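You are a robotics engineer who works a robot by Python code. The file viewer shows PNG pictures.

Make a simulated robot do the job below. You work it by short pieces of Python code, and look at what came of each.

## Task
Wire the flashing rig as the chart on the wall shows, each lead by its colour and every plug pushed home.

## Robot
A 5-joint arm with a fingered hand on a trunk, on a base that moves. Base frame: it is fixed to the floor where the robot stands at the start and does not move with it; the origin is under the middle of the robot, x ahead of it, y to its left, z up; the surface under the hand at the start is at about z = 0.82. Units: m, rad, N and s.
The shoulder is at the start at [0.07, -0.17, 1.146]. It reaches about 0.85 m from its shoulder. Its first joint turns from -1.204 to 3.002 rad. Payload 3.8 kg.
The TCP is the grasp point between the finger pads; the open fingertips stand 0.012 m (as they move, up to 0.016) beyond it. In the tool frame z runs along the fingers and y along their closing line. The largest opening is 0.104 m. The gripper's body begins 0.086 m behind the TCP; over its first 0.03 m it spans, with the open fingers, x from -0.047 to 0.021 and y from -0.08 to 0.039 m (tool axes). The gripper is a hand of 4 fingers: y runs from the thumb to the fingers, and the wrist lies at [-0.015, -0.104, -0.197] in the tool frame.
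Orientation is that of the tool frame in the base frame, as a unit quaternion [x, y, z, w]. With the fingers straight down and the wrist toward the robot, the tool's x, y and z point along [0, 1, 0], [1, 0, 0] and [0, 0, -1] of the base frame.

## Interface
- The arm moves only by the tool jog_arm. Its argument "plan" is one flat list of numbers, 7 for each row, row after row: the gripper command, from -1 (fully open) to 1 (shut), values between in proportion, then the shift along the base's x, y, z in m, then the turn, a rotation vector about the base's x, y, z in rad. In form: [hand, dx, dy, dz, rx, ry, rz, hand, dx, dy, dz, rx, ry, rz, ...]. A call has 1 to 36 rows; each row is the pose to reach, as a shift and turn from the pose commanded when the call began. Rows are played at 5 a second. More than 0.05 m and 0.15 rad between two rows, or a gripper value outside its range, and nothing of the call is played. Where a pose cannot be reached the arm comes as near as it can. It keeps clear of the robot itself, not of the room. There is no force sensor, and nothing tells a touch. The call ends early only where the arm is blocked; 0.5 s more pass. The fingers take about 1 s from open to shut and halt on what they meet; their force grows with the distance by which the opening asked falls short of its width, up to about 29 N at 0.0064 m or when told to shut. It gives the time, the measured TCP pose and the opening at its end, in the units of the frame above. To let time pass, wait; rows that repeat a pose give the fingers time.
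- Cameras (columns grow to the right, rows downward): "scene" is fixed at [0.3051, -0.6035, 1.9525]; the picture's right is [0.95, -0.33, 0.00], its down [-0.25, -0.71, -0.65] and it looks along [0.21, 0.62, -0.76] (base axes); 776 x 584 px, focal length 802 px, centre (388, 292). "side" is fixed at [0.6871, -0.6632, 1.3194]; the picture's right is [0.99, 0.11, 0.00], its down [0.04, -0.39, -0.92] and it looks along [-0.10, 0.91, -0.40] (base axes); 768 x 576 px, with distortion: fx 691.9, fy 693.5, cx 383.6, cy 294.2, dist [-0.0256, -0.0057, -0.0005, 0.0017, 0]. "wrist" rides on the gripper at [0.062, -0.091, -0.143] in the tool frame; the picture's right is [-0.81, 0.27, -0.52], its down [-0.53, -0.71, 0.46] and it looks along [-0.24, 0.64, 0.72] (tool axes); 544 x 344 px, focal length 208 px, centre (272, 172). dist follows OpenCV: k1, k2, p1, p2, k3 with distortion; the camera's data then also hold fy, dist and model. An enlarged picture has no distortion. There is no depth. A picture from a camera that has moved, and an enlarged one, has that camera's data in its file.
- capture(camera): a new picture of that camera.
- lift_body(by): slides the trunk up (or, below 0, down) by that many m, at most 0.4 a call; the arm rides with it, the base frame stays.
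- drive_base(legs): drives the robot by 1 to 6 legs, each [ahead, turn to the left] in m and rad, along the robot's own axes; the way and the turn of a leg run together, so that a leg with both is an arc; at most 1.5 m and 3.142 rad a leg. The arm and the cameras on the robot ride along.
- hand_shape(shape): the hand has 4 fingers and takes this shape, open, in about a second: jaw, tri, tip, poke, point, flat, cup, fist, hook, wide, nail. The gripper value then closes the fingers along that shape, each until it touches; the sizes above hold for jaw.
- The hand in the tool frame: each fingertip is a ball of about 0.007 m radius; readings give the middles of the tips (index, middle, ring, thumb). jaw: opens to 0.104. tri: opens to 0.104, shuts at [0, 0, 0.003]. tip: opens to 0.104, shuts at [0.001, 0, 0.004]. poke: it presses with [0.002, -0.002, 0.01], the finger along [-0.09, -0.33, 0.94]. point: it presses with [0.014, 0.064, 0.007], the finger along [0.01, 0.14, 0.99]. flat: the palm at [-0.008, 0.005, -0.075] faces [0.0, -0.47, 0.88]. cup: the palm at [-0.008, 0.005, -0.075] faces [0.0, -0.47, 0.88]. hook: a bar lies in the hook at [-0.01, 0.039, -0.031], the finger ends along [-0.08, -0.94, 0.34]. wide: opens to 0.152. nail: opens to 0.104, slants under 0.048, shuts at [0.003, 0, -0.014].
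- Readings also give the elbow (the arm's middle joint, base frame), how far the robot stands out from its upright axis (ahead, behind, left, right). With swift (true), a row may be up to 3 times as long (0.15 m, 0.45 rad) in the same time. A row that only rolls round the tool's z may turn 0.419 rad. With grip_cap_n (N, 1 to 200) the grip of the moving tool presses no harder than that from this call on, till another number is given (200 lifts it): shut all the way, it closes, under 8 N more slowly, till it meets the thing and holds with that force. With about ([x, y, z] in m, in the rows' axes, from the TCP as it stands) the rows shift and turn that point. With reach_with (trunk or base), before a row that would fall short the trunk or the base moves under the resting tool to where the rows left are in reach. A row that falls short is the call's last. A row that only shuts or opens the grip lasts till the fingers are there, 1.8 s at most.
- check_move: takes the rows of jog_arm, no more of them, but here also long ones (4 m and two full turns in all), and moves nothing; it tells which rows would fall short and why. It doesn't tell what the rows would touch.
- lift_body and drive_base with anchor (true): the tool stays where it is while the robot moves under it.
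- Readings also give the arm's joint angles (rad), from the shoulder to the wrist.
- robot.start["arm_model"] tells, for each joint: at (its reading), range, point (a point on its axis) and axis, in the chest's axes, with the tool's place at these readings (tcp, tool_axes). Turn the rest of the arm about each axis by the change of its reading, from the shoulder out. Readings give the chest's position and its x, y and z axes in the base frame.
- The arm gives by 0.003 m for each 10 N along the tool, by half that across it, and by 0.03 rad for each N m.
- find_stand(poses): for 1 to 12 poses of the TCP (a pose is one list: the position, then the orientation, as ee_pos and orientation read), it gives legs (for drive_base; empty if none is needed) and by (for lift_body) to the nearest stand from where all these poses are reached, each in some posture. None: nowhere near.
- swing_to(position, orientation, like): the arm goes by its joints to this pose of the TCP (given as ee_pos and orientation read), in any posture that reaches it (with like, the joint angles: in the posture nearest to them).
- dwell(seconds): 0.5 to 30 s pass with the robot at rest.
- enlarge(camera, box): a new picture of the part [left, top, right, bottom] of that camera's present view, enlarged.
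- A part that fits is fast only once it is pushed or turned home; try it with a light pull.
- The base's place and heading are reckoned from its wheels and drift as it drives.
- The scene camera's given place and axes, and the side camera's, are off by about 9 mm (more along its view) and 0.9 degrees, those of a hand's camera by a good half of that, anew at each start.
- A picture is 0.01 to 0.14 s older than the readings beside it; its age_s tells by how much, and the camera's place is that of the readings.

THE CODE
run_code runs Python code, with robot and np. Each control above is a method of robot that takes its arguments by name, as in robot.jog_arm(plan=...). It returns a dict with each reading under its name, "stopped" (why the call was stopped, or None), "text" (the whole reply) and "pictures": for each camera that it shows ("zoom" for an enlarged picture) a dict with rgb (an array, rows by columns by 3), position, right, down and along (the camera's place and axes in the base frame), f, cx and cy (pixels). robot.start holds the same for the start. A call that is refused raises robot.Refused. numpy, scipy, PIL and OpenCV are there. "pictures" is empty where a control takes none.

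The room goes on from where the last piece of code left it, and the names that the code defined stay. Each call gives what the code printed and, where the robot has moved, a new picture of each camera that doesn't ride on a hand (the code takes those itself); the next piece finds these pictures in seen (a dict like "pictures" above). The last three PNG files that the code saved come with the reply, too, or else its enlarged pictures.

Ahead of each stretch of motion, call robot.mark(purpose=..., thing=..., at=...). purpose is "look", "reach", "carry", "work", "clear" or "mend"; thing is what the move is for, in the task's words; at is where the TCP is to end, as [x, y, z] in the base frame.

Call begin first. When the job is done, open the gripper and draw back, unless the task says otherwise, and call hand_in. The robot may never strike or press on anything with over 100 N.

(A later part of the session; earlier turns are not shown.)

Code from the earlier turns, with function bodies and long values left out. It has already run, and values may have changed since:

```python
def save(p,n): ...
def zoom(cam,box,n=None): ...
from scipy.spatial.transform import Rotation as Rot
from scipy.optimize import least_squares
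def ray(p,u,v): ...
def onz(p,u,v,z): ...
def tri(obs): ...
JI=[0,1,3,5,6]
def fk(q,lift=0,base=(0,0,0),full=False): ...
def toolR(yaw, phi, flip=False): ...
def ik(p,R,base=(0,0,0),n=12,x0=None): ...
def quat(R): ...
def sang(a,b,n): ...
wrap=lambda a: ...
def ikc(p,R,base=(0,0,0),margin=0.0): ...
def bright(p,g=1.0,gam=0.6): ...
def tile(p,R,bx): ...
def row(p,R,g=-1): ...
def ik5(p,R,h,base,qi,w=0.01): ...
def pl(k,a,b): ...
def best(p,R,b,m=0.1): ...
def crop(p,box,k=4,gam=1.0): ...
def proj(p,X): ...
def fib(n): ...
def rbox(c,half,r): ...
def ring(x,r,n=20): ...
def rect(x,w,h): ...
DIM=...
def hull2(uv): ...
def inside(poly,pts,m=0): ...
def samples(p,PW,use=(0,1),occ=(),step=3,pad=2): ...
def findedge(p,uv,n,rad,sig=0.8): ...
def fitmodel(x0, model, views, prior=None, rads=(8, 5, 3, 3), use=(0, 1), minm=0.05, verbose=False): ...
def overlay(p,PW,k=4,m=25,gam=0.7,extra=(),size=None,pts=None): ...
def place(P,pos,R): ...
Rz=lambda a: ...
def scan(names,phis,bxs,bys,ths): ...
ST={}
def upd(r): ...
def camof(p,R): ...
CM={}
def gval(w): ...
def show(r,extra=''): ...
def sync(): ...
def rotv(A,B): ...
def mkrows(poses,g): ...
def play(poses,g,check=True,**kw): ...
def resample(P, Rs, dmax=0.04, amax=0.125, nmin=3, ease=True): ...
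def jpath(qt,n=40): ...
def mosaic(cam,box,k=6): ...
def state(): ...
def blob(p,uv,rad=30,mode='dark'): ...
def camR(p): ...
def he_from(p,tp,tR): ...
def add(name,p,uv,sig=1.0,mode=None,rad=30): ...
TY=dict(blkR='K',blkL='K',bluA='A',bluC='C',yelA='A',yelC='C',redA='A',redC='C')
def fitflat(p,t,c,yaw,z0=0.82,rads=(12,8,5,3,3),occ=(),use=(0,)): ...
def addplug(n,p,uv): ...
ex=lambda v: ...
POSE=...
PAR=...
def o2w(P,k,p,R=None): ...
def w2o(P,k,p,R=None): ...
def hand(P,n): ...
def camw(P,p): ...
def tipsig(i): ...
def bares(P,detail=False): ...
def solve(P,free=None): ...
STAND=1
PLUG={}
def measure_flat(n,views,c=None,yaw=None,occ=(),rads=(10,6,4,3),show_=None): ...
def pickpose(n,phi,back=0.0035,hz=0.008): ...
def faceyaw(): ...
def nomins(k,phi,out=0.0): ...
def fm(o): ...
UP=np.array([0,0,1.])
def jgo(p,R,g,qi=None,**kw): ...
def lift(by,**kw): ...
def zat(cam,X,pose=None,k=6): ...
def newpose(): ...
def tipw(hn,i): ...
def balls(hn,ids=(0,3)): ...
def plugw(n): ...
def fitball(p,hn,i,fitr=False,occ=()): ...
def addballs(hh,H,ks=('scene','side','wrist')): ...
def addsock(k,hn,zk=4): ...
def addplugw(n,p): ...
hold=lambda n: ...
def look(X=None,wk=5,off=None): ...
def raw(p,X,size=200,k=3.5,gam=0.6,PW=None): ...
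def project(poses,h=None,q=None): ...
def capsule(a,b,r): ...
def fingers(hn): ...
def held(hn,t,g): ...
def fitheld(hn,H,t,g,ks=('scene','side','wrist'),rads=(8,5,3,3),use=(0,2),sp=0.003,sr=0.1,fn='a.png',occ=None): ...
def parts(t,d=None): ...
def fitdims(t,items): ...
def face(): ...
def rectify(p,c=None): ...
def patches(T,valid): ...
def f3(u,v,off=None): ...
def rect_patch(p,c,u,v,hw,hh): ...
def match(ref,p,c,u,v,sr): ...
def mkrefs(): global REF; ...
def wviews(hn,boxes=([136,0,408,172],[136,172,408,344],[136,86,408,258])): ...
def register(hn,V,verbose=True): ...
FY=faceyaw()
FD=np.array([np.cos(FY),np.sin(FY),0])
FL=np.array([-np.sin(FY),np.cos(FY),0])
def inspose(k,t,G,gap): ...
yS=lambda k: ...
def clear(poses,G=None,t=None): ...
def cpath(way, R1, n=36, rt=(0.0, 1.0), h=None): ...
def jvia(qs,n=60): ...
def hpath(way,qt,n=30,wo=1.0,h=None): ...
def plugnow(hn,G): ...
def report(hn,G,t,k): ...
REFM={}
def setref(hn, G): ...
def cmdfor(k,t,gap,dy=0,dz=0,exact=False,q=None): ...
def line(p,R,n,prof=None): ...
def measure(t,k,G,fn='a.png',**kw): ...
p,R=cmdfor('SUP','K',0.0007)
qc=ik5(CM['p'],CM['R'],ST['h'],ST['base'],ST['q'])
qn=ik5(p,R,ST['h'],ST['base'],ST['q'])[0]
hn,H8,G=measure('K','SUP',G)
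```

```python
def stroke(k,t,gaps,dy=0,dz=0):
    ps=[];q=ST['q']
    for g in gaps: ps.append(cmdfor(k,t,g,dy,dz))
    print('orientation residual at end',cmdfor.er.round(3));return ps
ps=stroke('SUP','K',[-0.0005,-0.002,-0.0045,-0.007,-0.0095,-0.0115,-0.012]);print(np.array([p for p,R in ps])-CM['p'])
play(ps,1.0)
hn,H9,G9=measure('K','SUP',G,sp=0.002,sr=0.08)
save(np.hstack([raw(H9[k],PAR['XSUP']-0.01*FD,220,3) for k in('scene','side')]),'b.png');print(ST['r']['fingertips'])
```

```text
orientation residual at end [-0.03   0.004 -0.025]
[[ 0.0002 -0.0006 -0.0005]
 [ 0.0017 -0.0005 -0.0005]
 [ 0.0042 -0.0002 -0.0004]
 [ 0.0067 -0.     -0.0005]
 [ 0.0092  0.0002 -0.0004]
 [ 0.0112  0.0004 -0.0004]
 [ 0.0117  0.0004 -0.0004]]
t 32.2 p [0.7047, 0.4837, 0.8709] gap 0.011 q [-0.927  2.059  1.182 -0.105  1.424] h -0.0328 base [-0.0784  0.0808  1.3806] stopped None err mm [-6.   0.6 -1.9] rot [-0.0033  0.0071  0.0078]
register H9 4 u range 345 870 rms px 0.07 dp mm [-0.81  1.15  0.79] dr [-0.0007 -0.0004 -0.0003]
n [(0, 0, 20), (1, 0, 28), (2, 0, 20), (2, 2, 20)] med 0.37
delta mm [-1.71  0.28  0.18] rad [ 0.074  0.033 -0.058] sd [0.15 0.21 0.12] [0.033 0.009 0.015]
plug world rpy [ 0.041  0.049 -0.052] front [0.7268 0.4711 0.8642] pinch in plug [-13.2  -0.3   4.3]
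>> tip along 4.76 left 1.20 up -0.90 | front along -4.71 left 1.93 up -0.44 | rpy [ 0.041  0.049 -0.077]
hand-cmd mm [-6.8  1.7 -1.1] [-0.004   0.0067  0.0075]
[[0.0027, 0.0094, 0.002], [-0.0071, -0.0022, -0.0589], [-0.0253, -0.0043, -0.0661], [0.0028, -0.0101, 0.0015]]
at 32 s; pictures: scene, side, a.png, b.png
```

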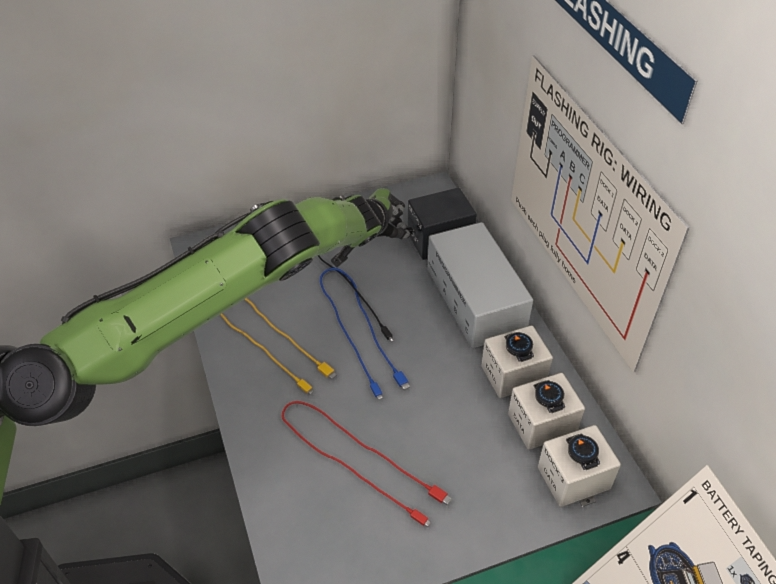

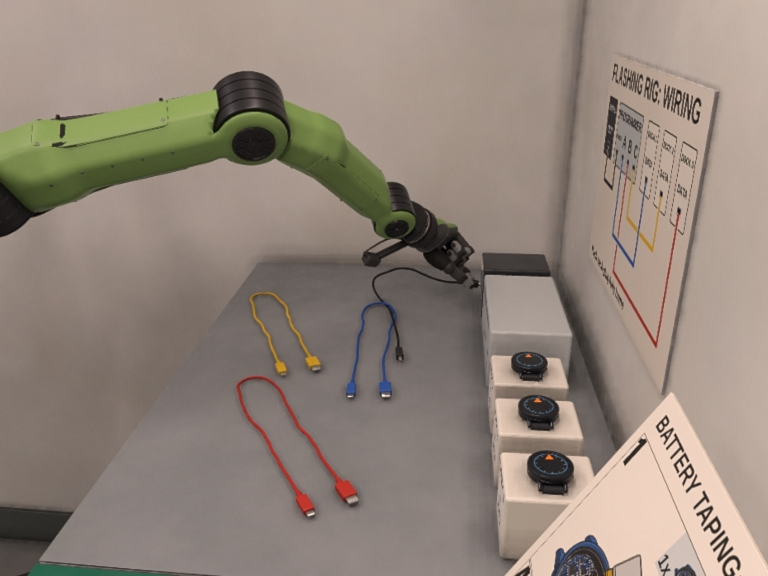

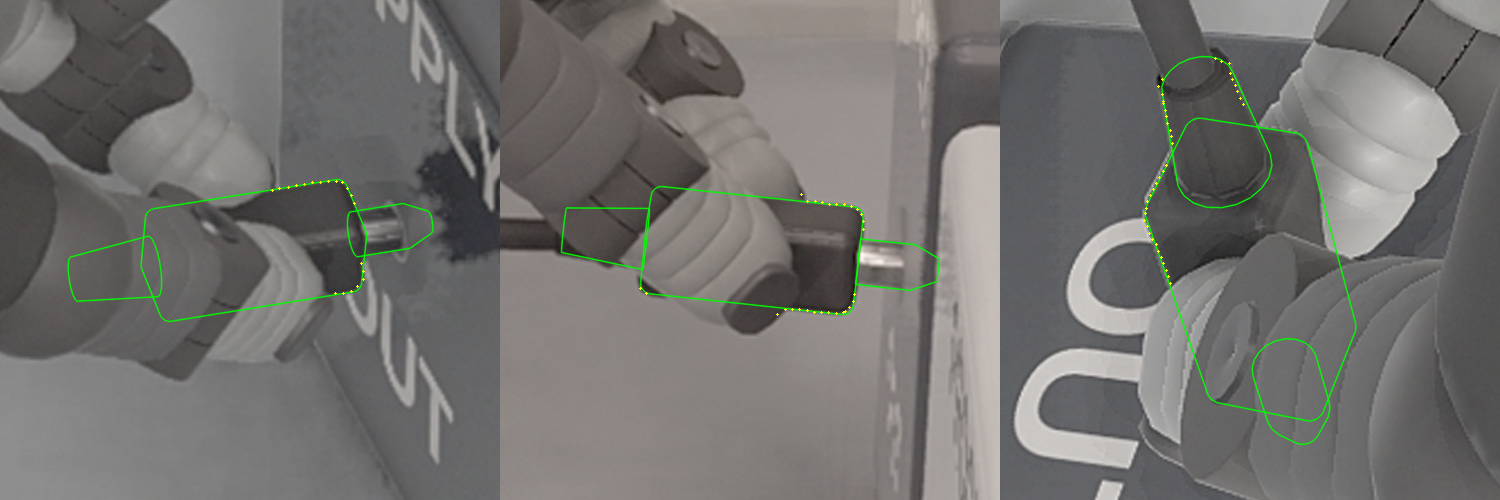

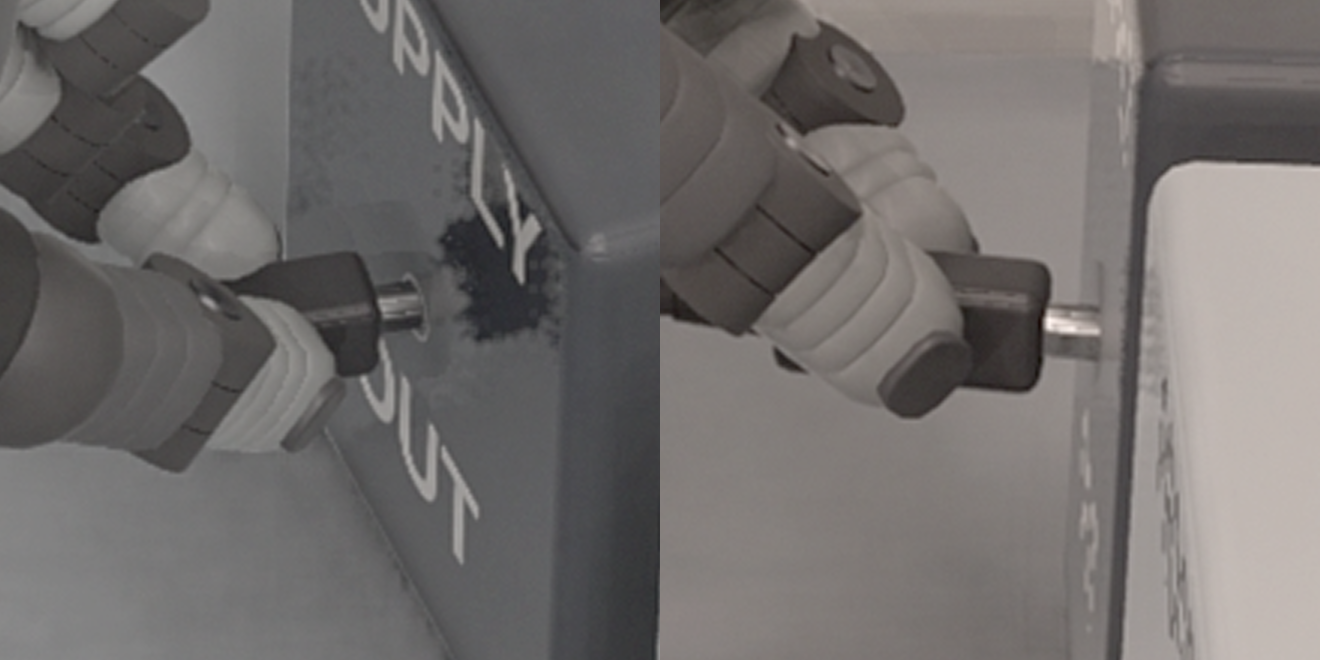

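```python
def shift(d,n=2,g=1.0,prof=None,dr=None):
    # d = (along, left, up) in socket axes
    v=Rz(FY-PAR['st%d'%STAND][2])@np.array(d);R=CM['R'] if dr is None else ex(Rz(FY-PAR['st%d'%STAND][2])@np.array(dr))@CM['R']
    return play(project(line(CM['p']+v,R,n,prof)),g)
shift([0.0005,-0.0022,-0.0011],3)
hn,H10,G9=measure('K','SUP',G9,sp=0.002,sr=0.08)
save(np.hstack([raw(H10[k],PAR['XSUP']-0.01*FD,220,3) for k in('scene','side')]),'b.png');print(ST['r']['fingertips'])
```

```text
t 33.2 p [0.7038, 0.4825, 0.8715] gap 0.011 q [-0.932  2.059  1.183 -0.112  1.424] h -0.0328 base [-0.0787  0.0811  1.3804] stopped None err mm [-7.5  1.6 -0.2] rot [-0.0001  0.0021  0.0096]
register H10 3 u range 425 870 rms px 0.08 dp mm [-0.03  1.73 -1.05] dr [-0.0004 -0.0003  0.0004]
n [(0, 0, 20), (1, 0, 30), (2, 0, 18), (2, 2, 24)] med 0.3
delta mm [0.09 0.34 0.3 ] rad [ 0.002 -0.055 -0.003] sd [0.11 0.19 0.13] [0.032 0.011 0.017]
plug world rpy [ 0.041 -0.011 -0.06 ] front [0.7268 0.4707 0.864 ] pinch in plug [-13.1  -0.7   4.1]
>> tip along 4.79 left 0.71 up -0.54 | front along -4.67 left 1.52 up -0.65 | rpy [ 0.041 -0.011 -0.085]
hand-cmd mm [-7.5  3.3 -1.2] [-0.0006  0.0018  0.01  ]
[[0.0027, 0.0094, 0.002], [-0.0071, -0.0022, -0.0589], [-0.0253, -0.0043, -0.0661], [0.003, -0.0088, 0.0013]]
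at 33 s; pictures: scene, side, a.png, b.png
```

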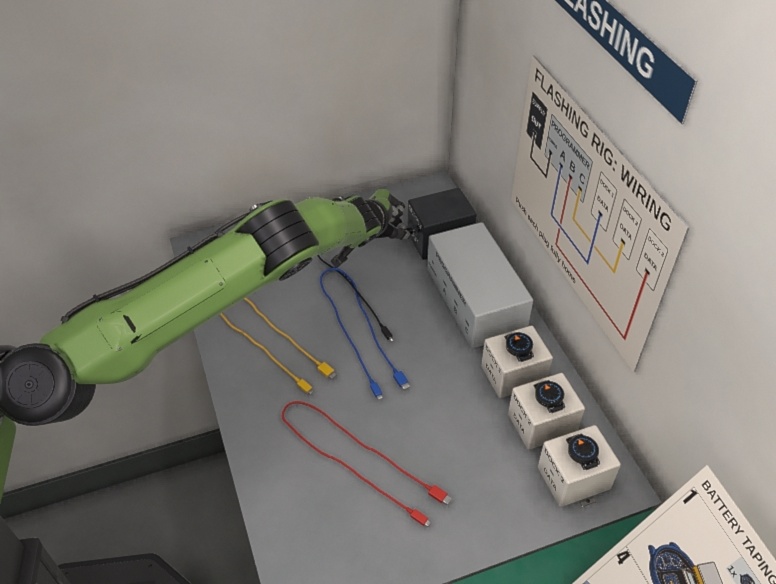

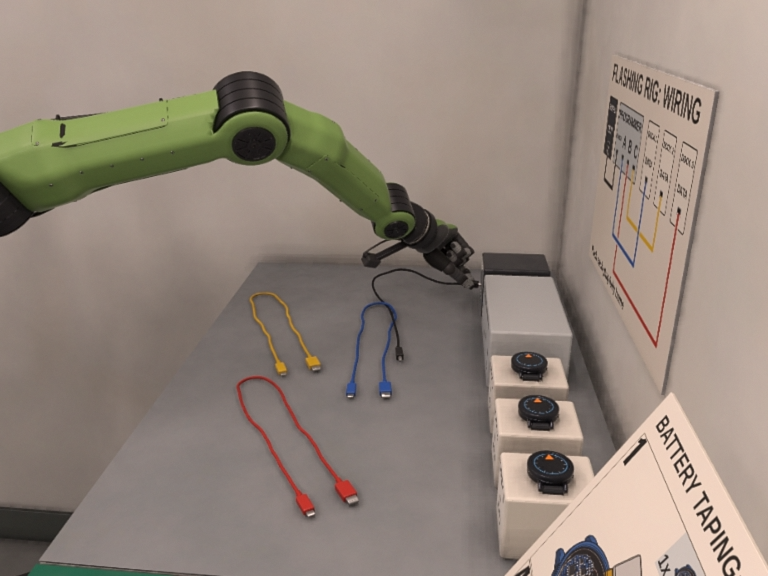

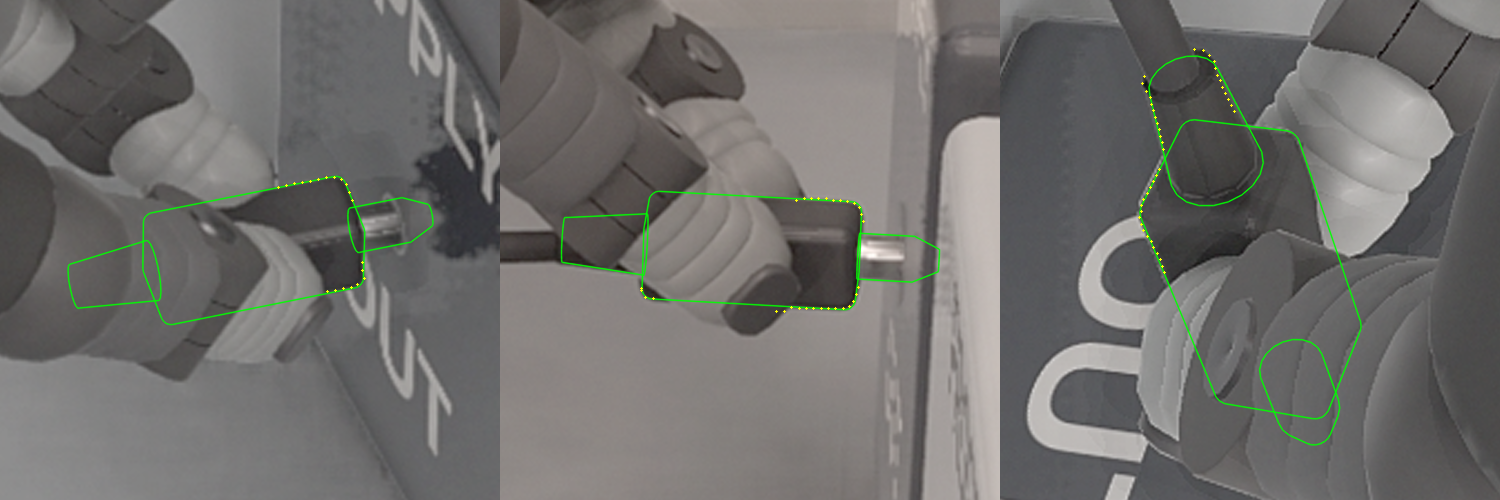

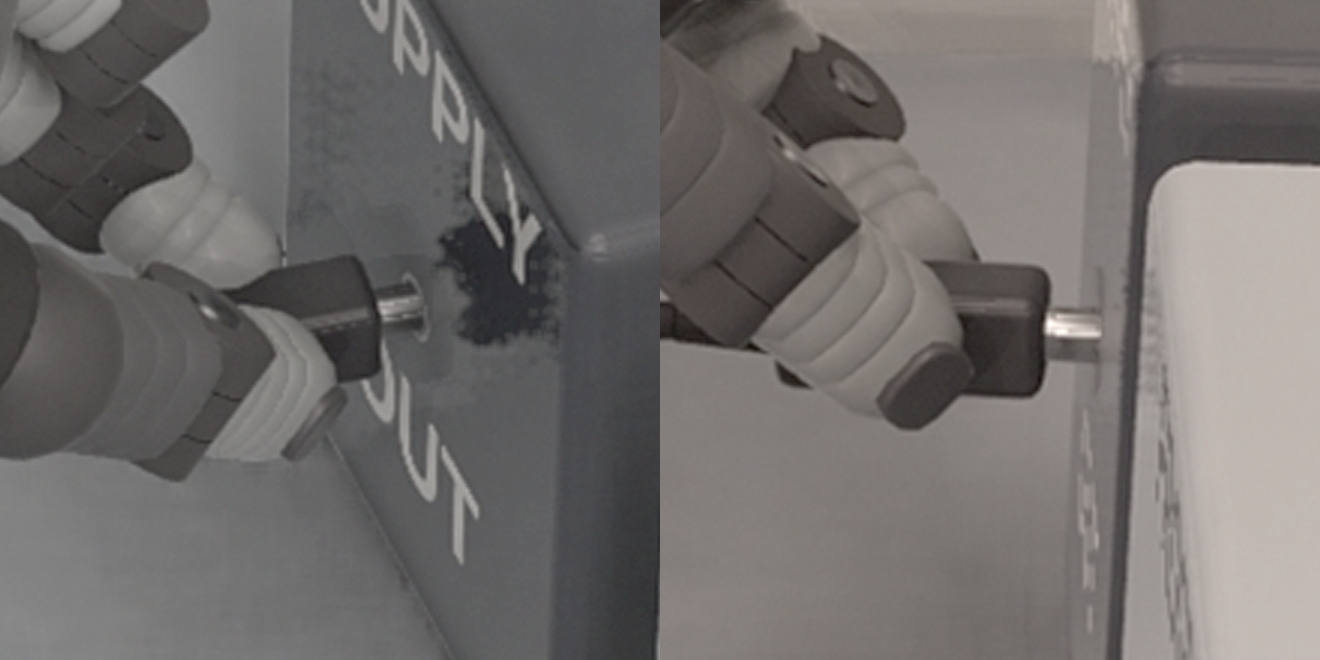

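```python
print(ST['r']['chest axes'],ST['r']['chest position'],ik5(CM['p'],CM['R'],ST['h'],(-0.0755,0.080,1.38),ST['q'])[0],ST['q'])
BASE0=(-0.0756,0.080,1.38)
def upd(r):
    ST['r']=r;ST['p']=np.array(r['ee_pos']);ST['R']=Rot.from_quat(r['orientation']).as_matrix()
    ST['q']=np.array(r['joint angles'])[JI];ST['h']=r['chest position'][2]-1.1457
    ax=np.array(r['chest axes']);ST['braw']=(r['chest position'][0]+0.0012*ax[0][0],r['chest position'][1]+0.0012*ax[0][1],np.arctan2(ax[0][1],ax[0][0]));ST['base']=BASE0
    return r
def show(r,extra=''):
    print('t',r['t'],'p',r['ee_pos'],'gap',r['finger_gap'],'q',ST['q'],'h',round(ST['h'],4),'chest off',((np.array(ST['braw'])-BASE0)*1e3).round(1),'stopped',r['stopped'],extra)
upd(ST['r'])
shift([0.0,-0.0028,0.0],3)
hn,H11,G9=measure('K','SUP',G9,sp=0.002,sr=0.08)
save(np.hstack([raw(H11[k],PAR['XSUP']-0.01*FD,220,3) for k in('scene','side')]),'b.png');print(ST['r']['fingertips'])
```

```text
[[0.1892, 0.9819, 0.0003], [-0.9819, 0.1892, -0.002], [-0.002, 0.0, 1.0]] [-0.0789, 0.0799, 1.1129] [-0.9278  2.0525  1.1731 -0.1098  1.4192] [-0.932  2.059  1.183 -0.112  1.424]
t 34.1 p [0.7037, 0.4806, 0.8699] gap 0.0106 q [-0.915  2.044  1.194 -0.115  1.4  ] h -0.0322 chest off [-2.2  0.1  0.3] stopped None err mm [-7.7  2.4 -1.8] rot [-0.0056  0.0029  0.0111]
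register H11 2 u range 425 870 rms px 0.07 dp mm [0.3  0.59 0.18] dr [ 0.0008 -0.0001 -0.0002]
n [(0, 0, 20), (1, 0, 35), (1, 2, 6), (2, 0, 20), (2, 2, 21)] med 0.35
delta mm [0.52 0.53 0.2 ] rad [-0.034 -0.005  0.109] sd [0.1  0.2  0.14] [0.028 0.008 0.01 ]
plug world rpy [ 0.008 -0.018  0.056] front [0.7276 0.4696 0.864 ] pinch in plug [-13.8  -1.1   3.8]
>> tip along 5.57 left 0.67 up -0.50 | front along -3.93 left 0.37 up -0.67 | rpy [ 0.008 -0.018  0.031]
hand-cmd mm [-7.4  3.  -1.6] [-0.0048  0.0028  0.0109]
[[0.0027, 0.0094, 0.002], [-0.0071, -0.0022, -0.0589], [-0.0253, -0.0043, -0.0661], [0.001, -0.0091, 0.0015]]
at 34 s; pictures: scene, side, a.png, b.png
```

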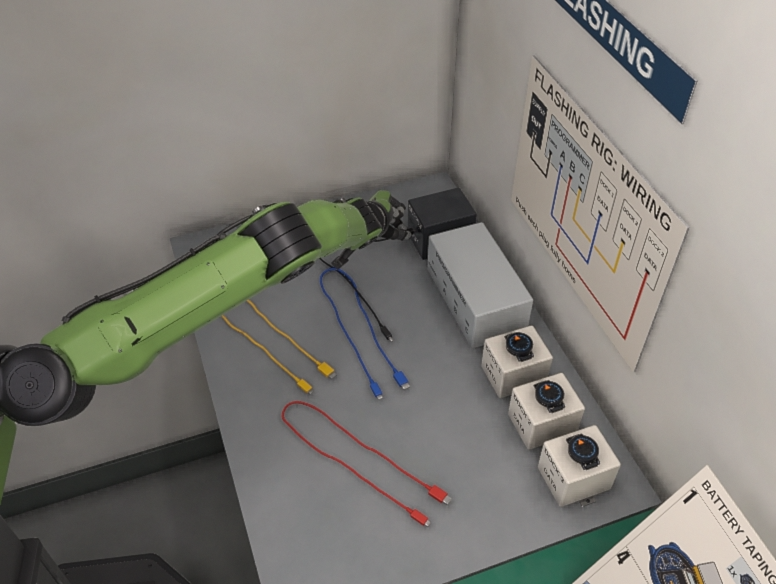

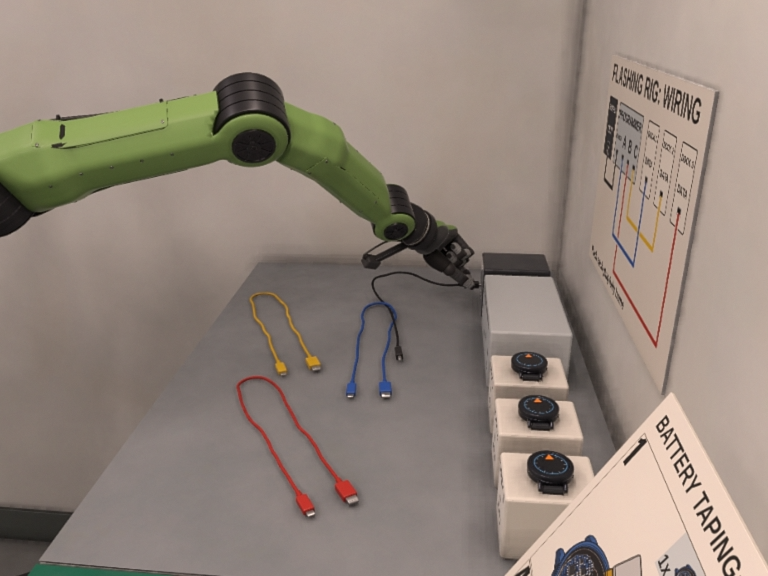

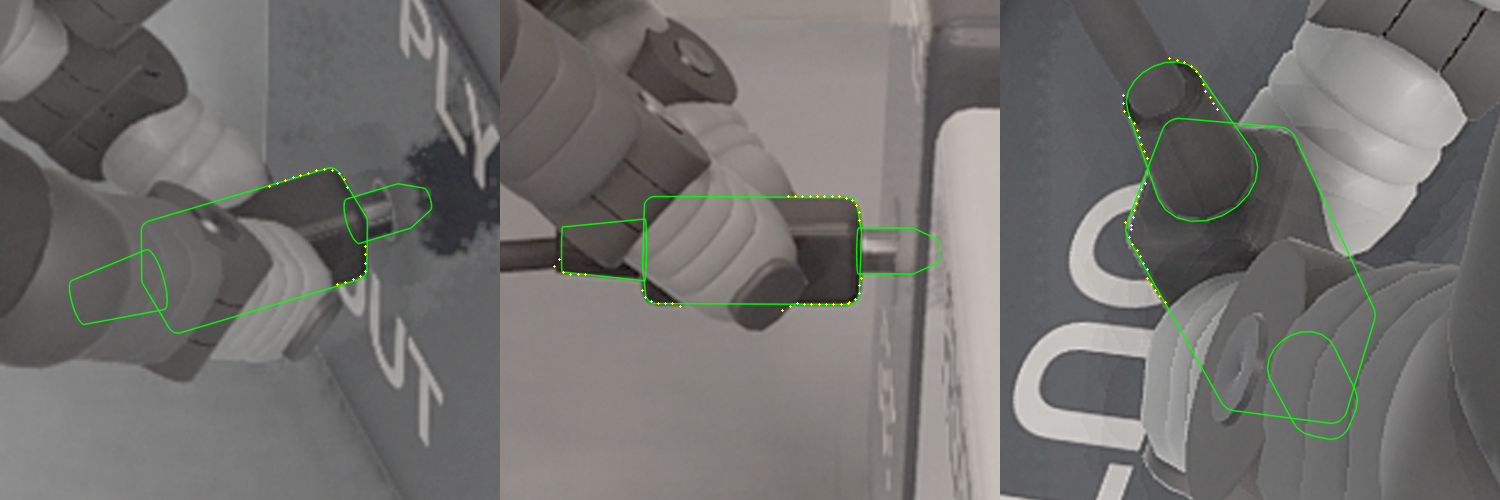

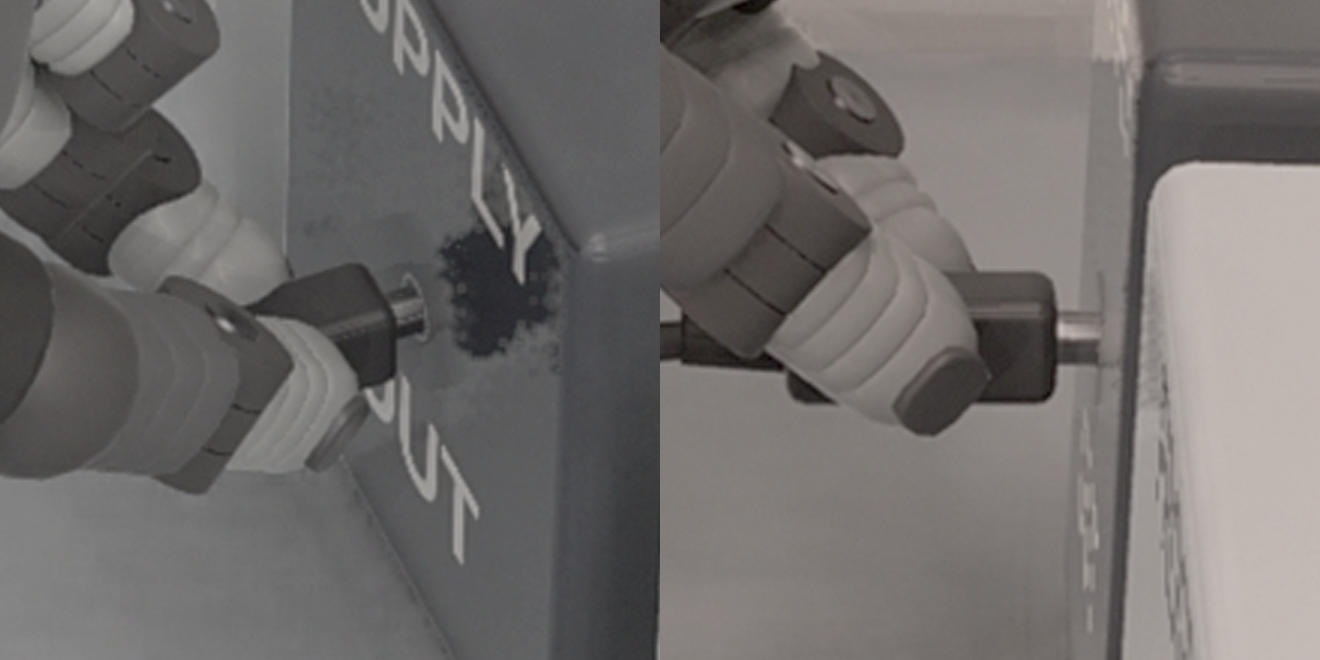

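```python
shift([0.004,-0.001,0.0003],4,prof=[0.3,0.65,1.0,1.0])
hn,H12,G9=measure('K','SUP',G9,sp=0.002,sr=0.08)
save(np.hstack([raw(H12[k],PAR['XSUP']-0.01*FD,220,3) for k in('scene','side')]),'b.png');print(ST['r']['fingertips'])
```

```text
t 35.0 p [0.7081, 0.48, 0.8698] gap 0.0106 q [-0.925  2.047  1.175 -0.098  1.408] h -0.0322 chest off [-2.2  0.5  0.4] stopped None err mm [-7.4  2.7 -2.2] rot [-0.0025  0.0023  0.0111]
register H12 3 u range 345 870 rms px 0.05 dp mm [-0.29  0.54  0.7 ] dr [ 0.0003 -0.      0.0001]
n [(0, 0, 17), (1, 0, 30), (1, 2, 12), (2, 0, 19), (2, 2, 17)] med 0.29
delta mm [-0.19 -0.25  0.47] rad [-0.066  0.037  0.07 ] sd [0.13 0.2  0.13] [0.027 0.007 0.011]
plug world rpy [-0.062  0.021  0.119] front [0.7312 0.4693 0.8644] pinch in plug [-13.8  -1.    3.2]
>> tip along 9.11 left 0.89 up -0.45 | front along -0.35 left 0.00 up -0.24 | rpy [-0.062  0.021  0.094]
hand-cmd mm [-7.7  3.2 -1.5] [-0.0023  0.0022  0.0112]
[[0.0018, 0.0102, 0.0035], [-0.0071, -0.0022, -0.0589], [-0.0253, -0.0043, -0.0661], [0.0003, -0.009, 0.0007]]
at 35 s; pictures: scene, side, a.png, b.png
```

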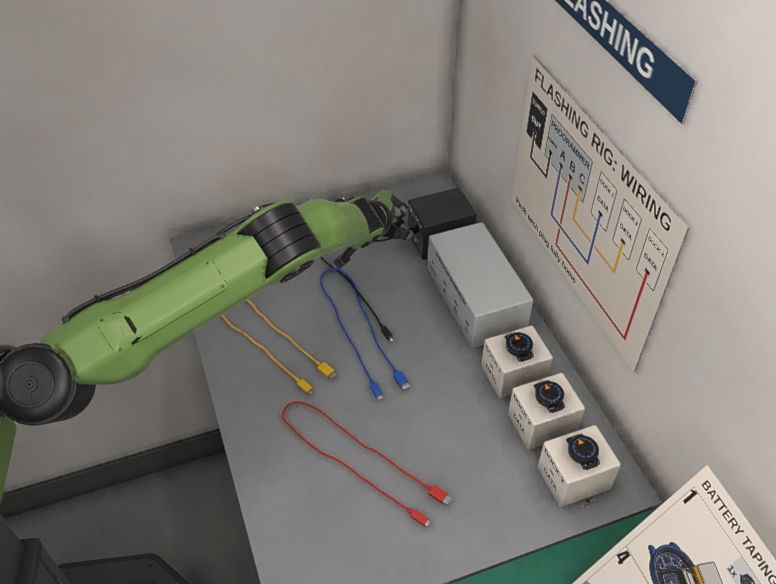

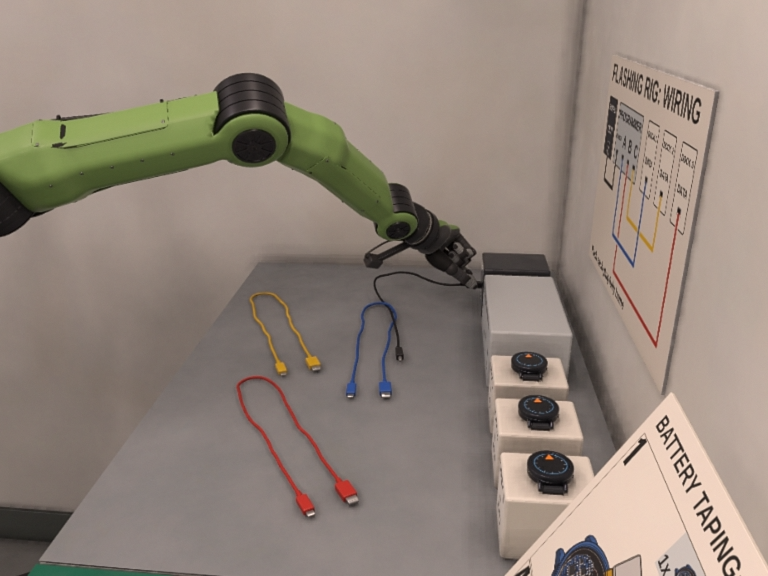

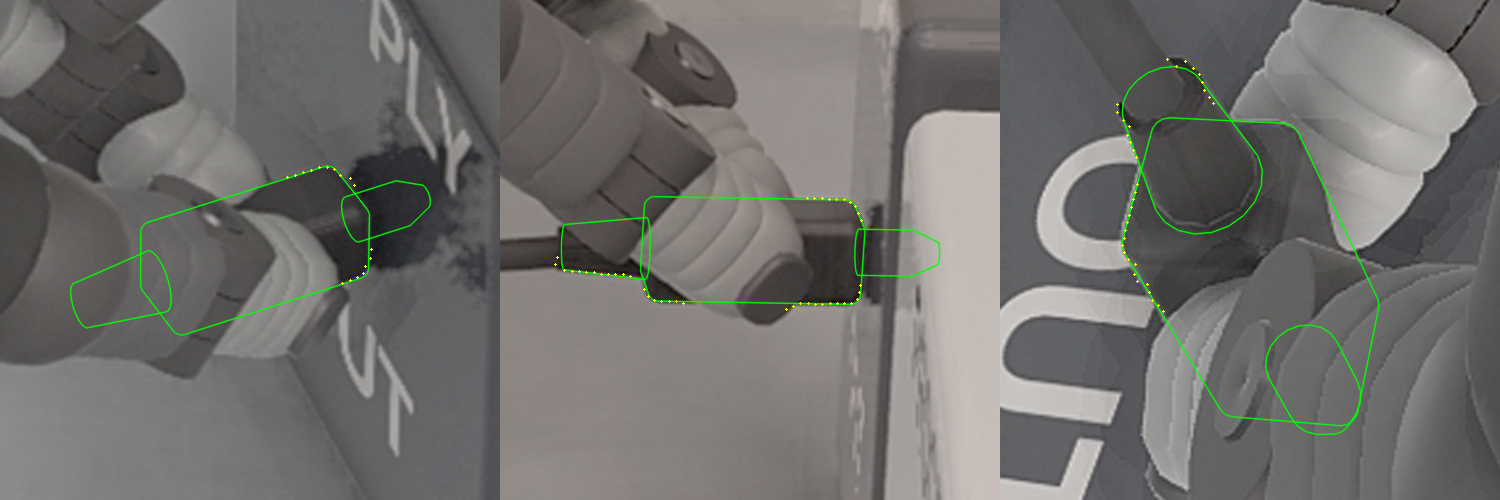

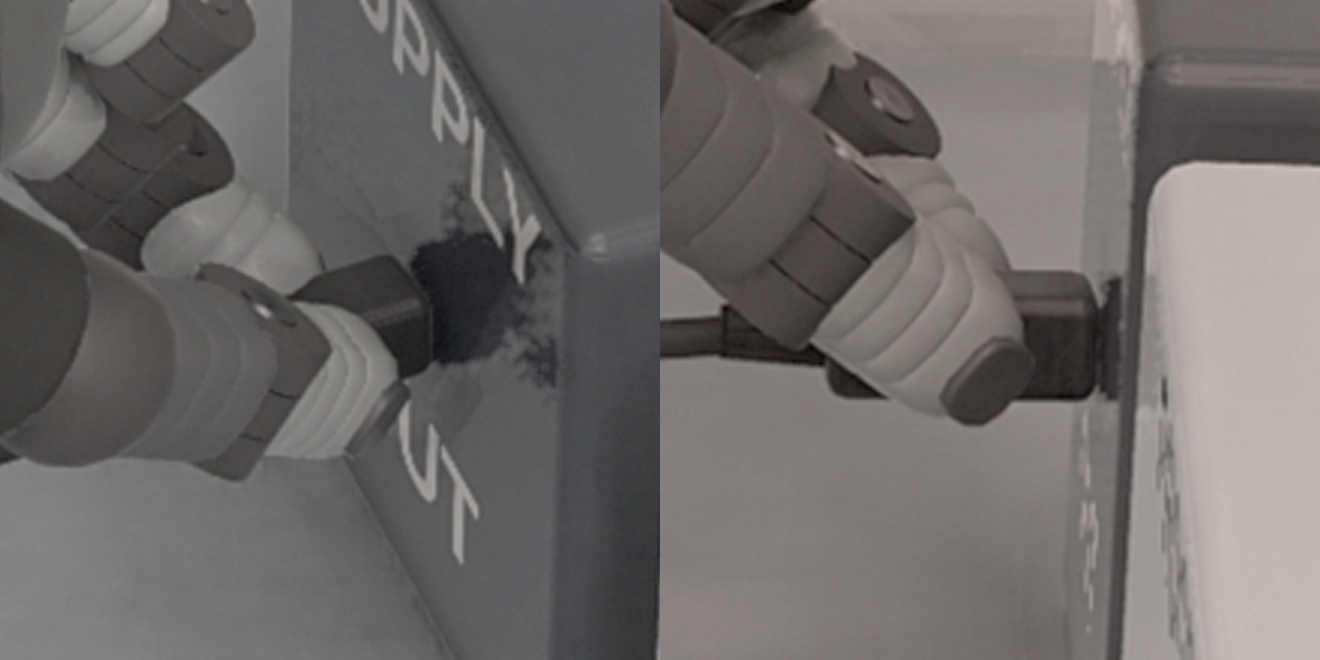

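```python
shift([0.0025,0.0008,0.0],3,prof=[0.5,1.0,1.0])
hn,H13,G9=measure('K','SUP',G9,sp=0.002,sr=0.08)
save(np.hstack([raw(H[k],PAR['XSUP']-0.005*FD,140,4) for H in (H12,H13) for k in('side',)]+[raw(H13['scene'],PAR['XSUP']-0.005*FD,140,4)]),'b.png');print(ST['r']['fingertips'])
```

```text
t 35.8 p [0.7085, 0.4805, 0.871] gap 0.0106 q [-0.941  2.059  1.162 -0.099  1.429] h -0.0336 chest off [-2.6  1.   0.3] stopped None err mm [-9.4  2.2 -1. ] rot [0.0008 0.     0.0107]
register H13 3 u range 345 870 rms px 0.05 dp mm [-0.09  1.01 -0.37] dr [ 0.0009  0.0001 -0.0002]
n [(0, 0, 17), (1, 0, 30), (1, 2, 13), (2, 0, 21), (2, 2, 19)] med 0.37
delta mm [-0.44 -0.01 -0.28] rad [ 0.014  0.005 -0.031] sd [0.16 0.22 0.13] [0.031 0.008 0.014]
plug world rpy [-0.051  0.023  0.082] front [0.7315 0.4697 0.8642] pinch in plug [-13.4  -1.    3.5]
>> tip along 9.40 left 0.95 up -0.61 | front along -0.09 left 0.41 up -0.40 | rpy [-0.051  0.023  0.057]
hand-cmd mm [-9.5  3.3 -1.3] [0.0017 0.0002 0.0105]
[[0.0018, 0.0102, 0.0035], [-0.0071, -0.0022, -0.0589], [-0.0253, -0.0043, -0.0661], [0.0004, -0.0089, 0.0011]]
at 36 s; pictures: scene, side, a.png, b.png
```

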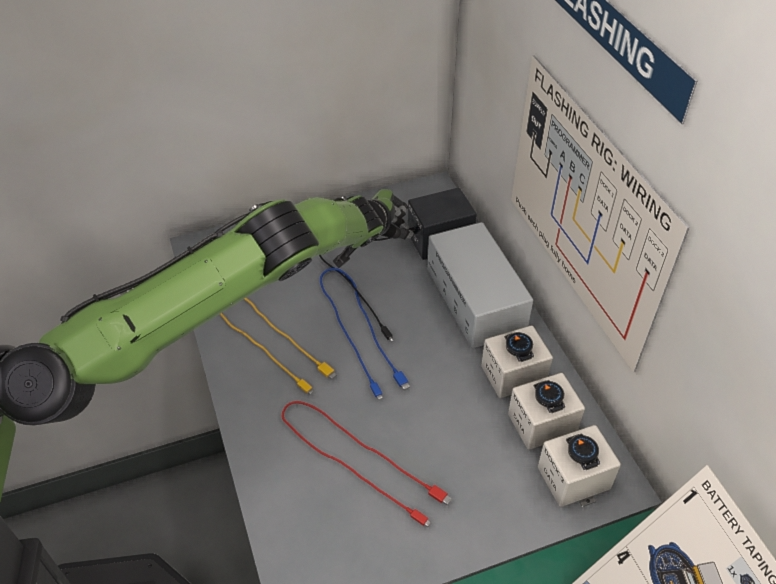

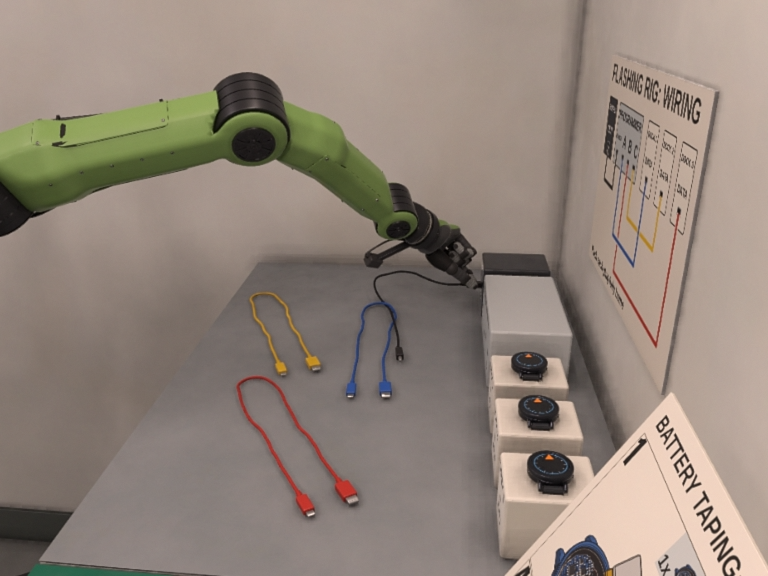

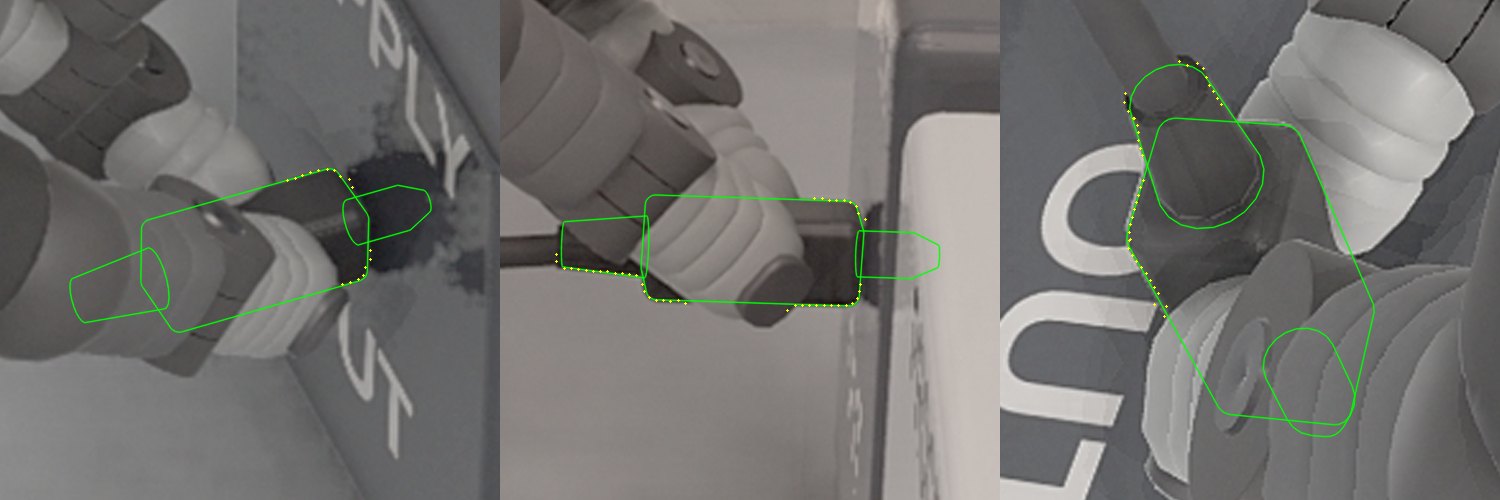

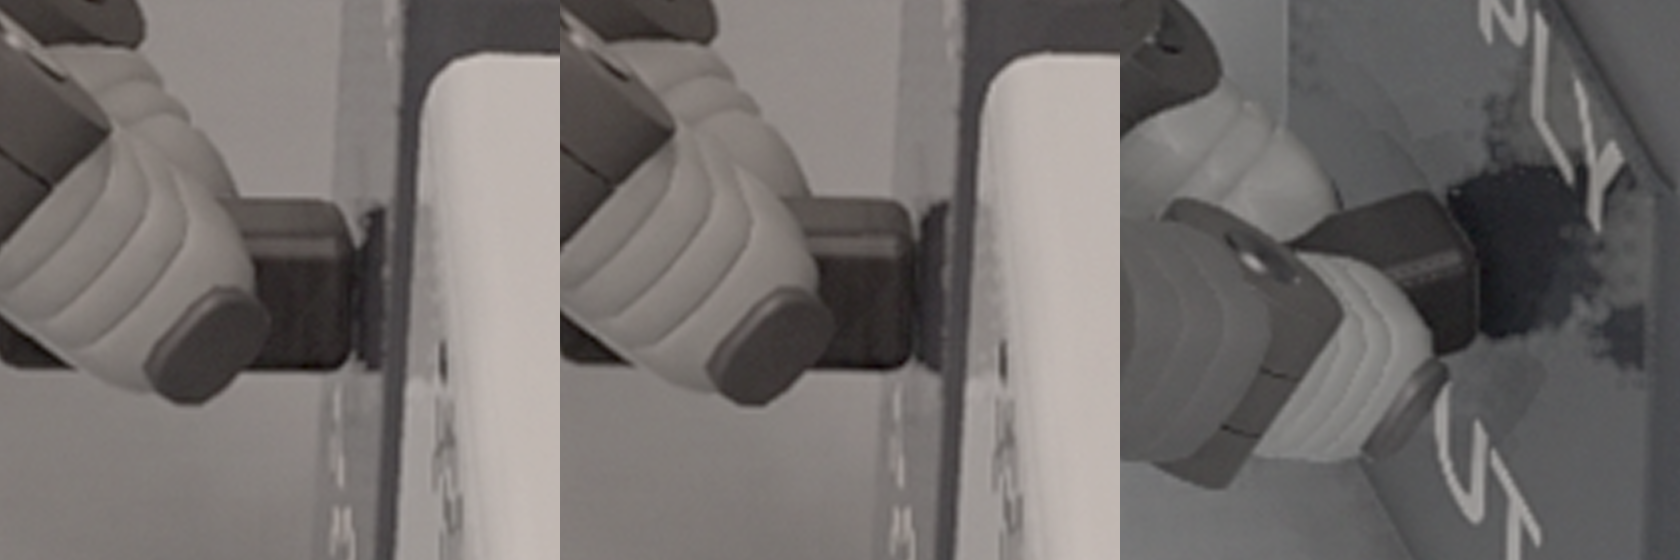

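```python
shift([-0.0102,0.0040,0.0],4)
hn,H14,G9=measure('K','SUP',G9,sp=0.002,sr=0.08)
save(np.hstack([raw(H[k],PAR['XSUP']-0.005*FD,140,4) for H in (H13,H14) for k in('side',)]+[raw(H14['scene'],PAR['XSUP']-0.005*FD,140,4)]),'b.png');print(ST['r']['fingertips'])
```

```text
t 36.9 p [0.7067, 0.4796, 0.8697] gap 0.0101 q [-0.922  2.049  1.199 -0.133  1.41 ] h -0.0294 chest off [ 0.  -0.1 -0.9] stopped None err mm [-0.9 -2.2 -2.3] rot [-0.0086 -0.     -0.0025]
register H14 3 u range 345 870 rms px 0.05 dp mm [-0.26  1.33  0.39] dr [ 0.0012  0.     -0.0002]
n [(0, 0, 19), (1, 0, 33), (1, 2, 12), (2, 0, 19), (2, 2, 18)] med 0.31
delta mm [1.81 0.15 0.42] rad [ 0.009 -0.011  0.003] sd [0.14 0.19 0.12] [0.026 0.007 0.01 ]
plug world rpy [-0.034  0.008  0.087] front [0.7313 0.4696 0.8643] pinch in plug [-15.2  -1.1   3.1]
>> tip along 9.23 left 0.89 up -0.46 | front along -0.26 left 0.30 up -0.37 | rpy [-0.034  0.008  0.062]
hand-cmd mm [-1.1 -0.8 -1.9] [-0.0074 -0.     -0.0027]
[[0.0005, 0.01, 0.003], [-0.0071, -0.0022, -0.0589], [-0.0253, -0.0043, -0.0661], [-0.0004, -0.009, 0.001]]
at 37 s; pictures: scene, side, a.png, b.png
```

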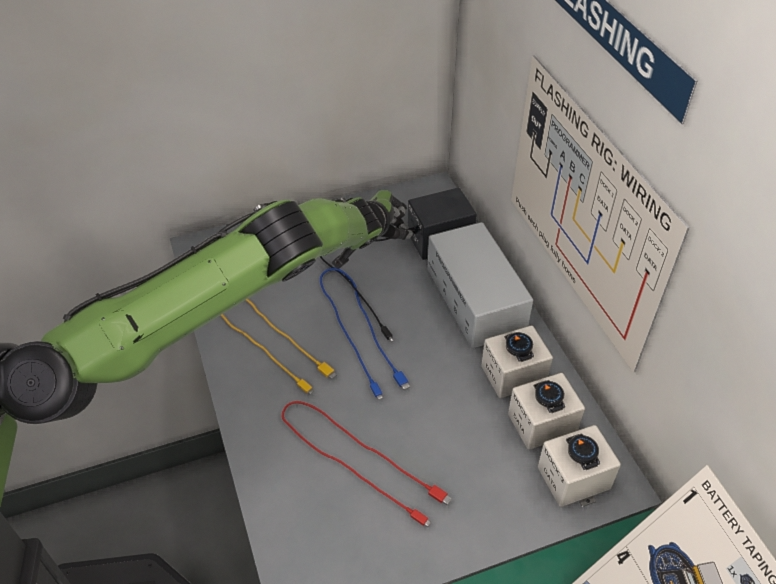

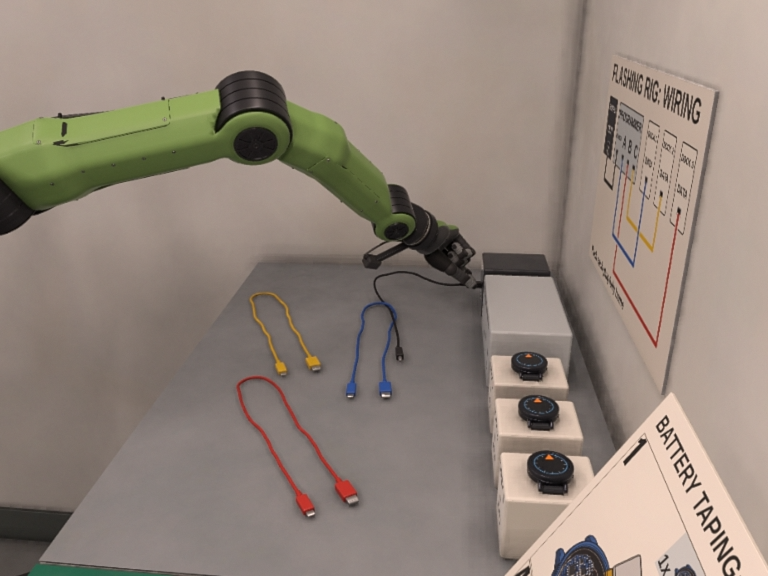

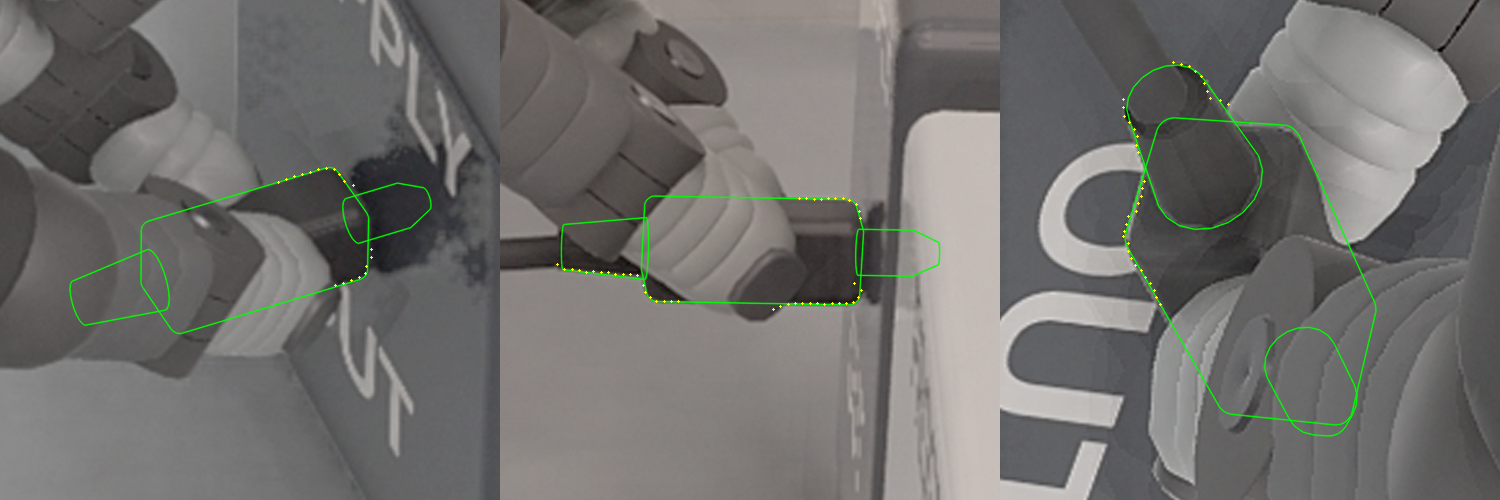

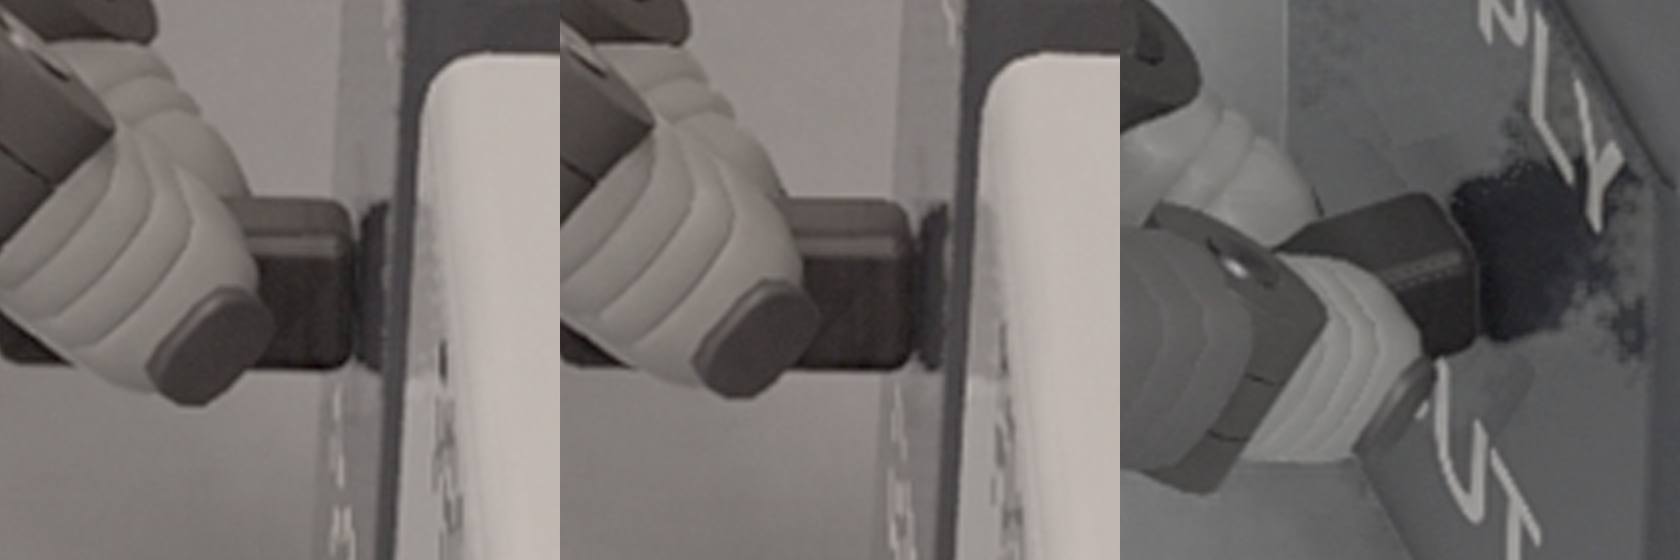

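```python
def findplug(n,uvS=None,c=None,yaw=None,fn='a.png',cams=('scene','side'),rads=(14,9,6,4,3)):
    t=TY[n];z=PAR['z0'][0]+DIM[t]['H']/2
    if uvS is not None:
        Sc=camw(PAR,dict(cam='scene',f=802.3,cx=388.,cy=292.));a,b=[onz(Sc,*u,z) for u in uvS];c=(a+b)/2;yaw=np.arctan2(*(b-a)[[1,0]])
    c=PLUG[n][0] if c is None else c
    V=[zat(k,c) for k in cams];old=PLUG[n];r=measure_flat(n,V,c,yaw,rads=rads,show_=fn);print(n,r,'moved mm',((r[0]-old[0])*1e3).round(1),round(r[1]-old[1],3));return V
V=findplug('blkL',uvS=((384,326.5),(389.5,336.5)))
for phi in (0.6,0.65,0.7,0.75): print(phi,fm(best(*pickpose('blkL',phi),ST['base'],0.03)),fm(best(*nomins('PWR',phi),ST['base'],0.03)))
save(zoom('scene',[290,200,480,400]),'b.png');save(zoom('side',[330,240,500,410]),'c.png')
```

```text
blkL (array([0.6078, 0.2741, 0.8249]), np.float64(-1.3761989491582778)) moved mm [-9.9 -1.9  0. ] -0.073
0.6 ([0.05, 0.85, 1.35, -1.56, 0.84], 0.126) ([-0.83, 1.77, 1.15, 0.11, 1.21], 0.033)
0.65 ([0.07, 0.88, 1.41, -1.66, 0.79], 0.094) ([-0.8, 1.75, 1.19, 0.04, 1.15], 0.035)
0.7 ([0.09, 0.91, 1.46, -1.76, 0.73], 0.06) ([-0.77, 1.72, 1.23, -0.03, 1.09], 0.035)
0.75 ([0.13, 0.95, 1.52, -1.86, 0.66], 0.019) ([-0.74, 1.69, 1.27, -0.1, 1.02], 0.034)
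at 37 s; pictures: a.png, b.png, c.png
```

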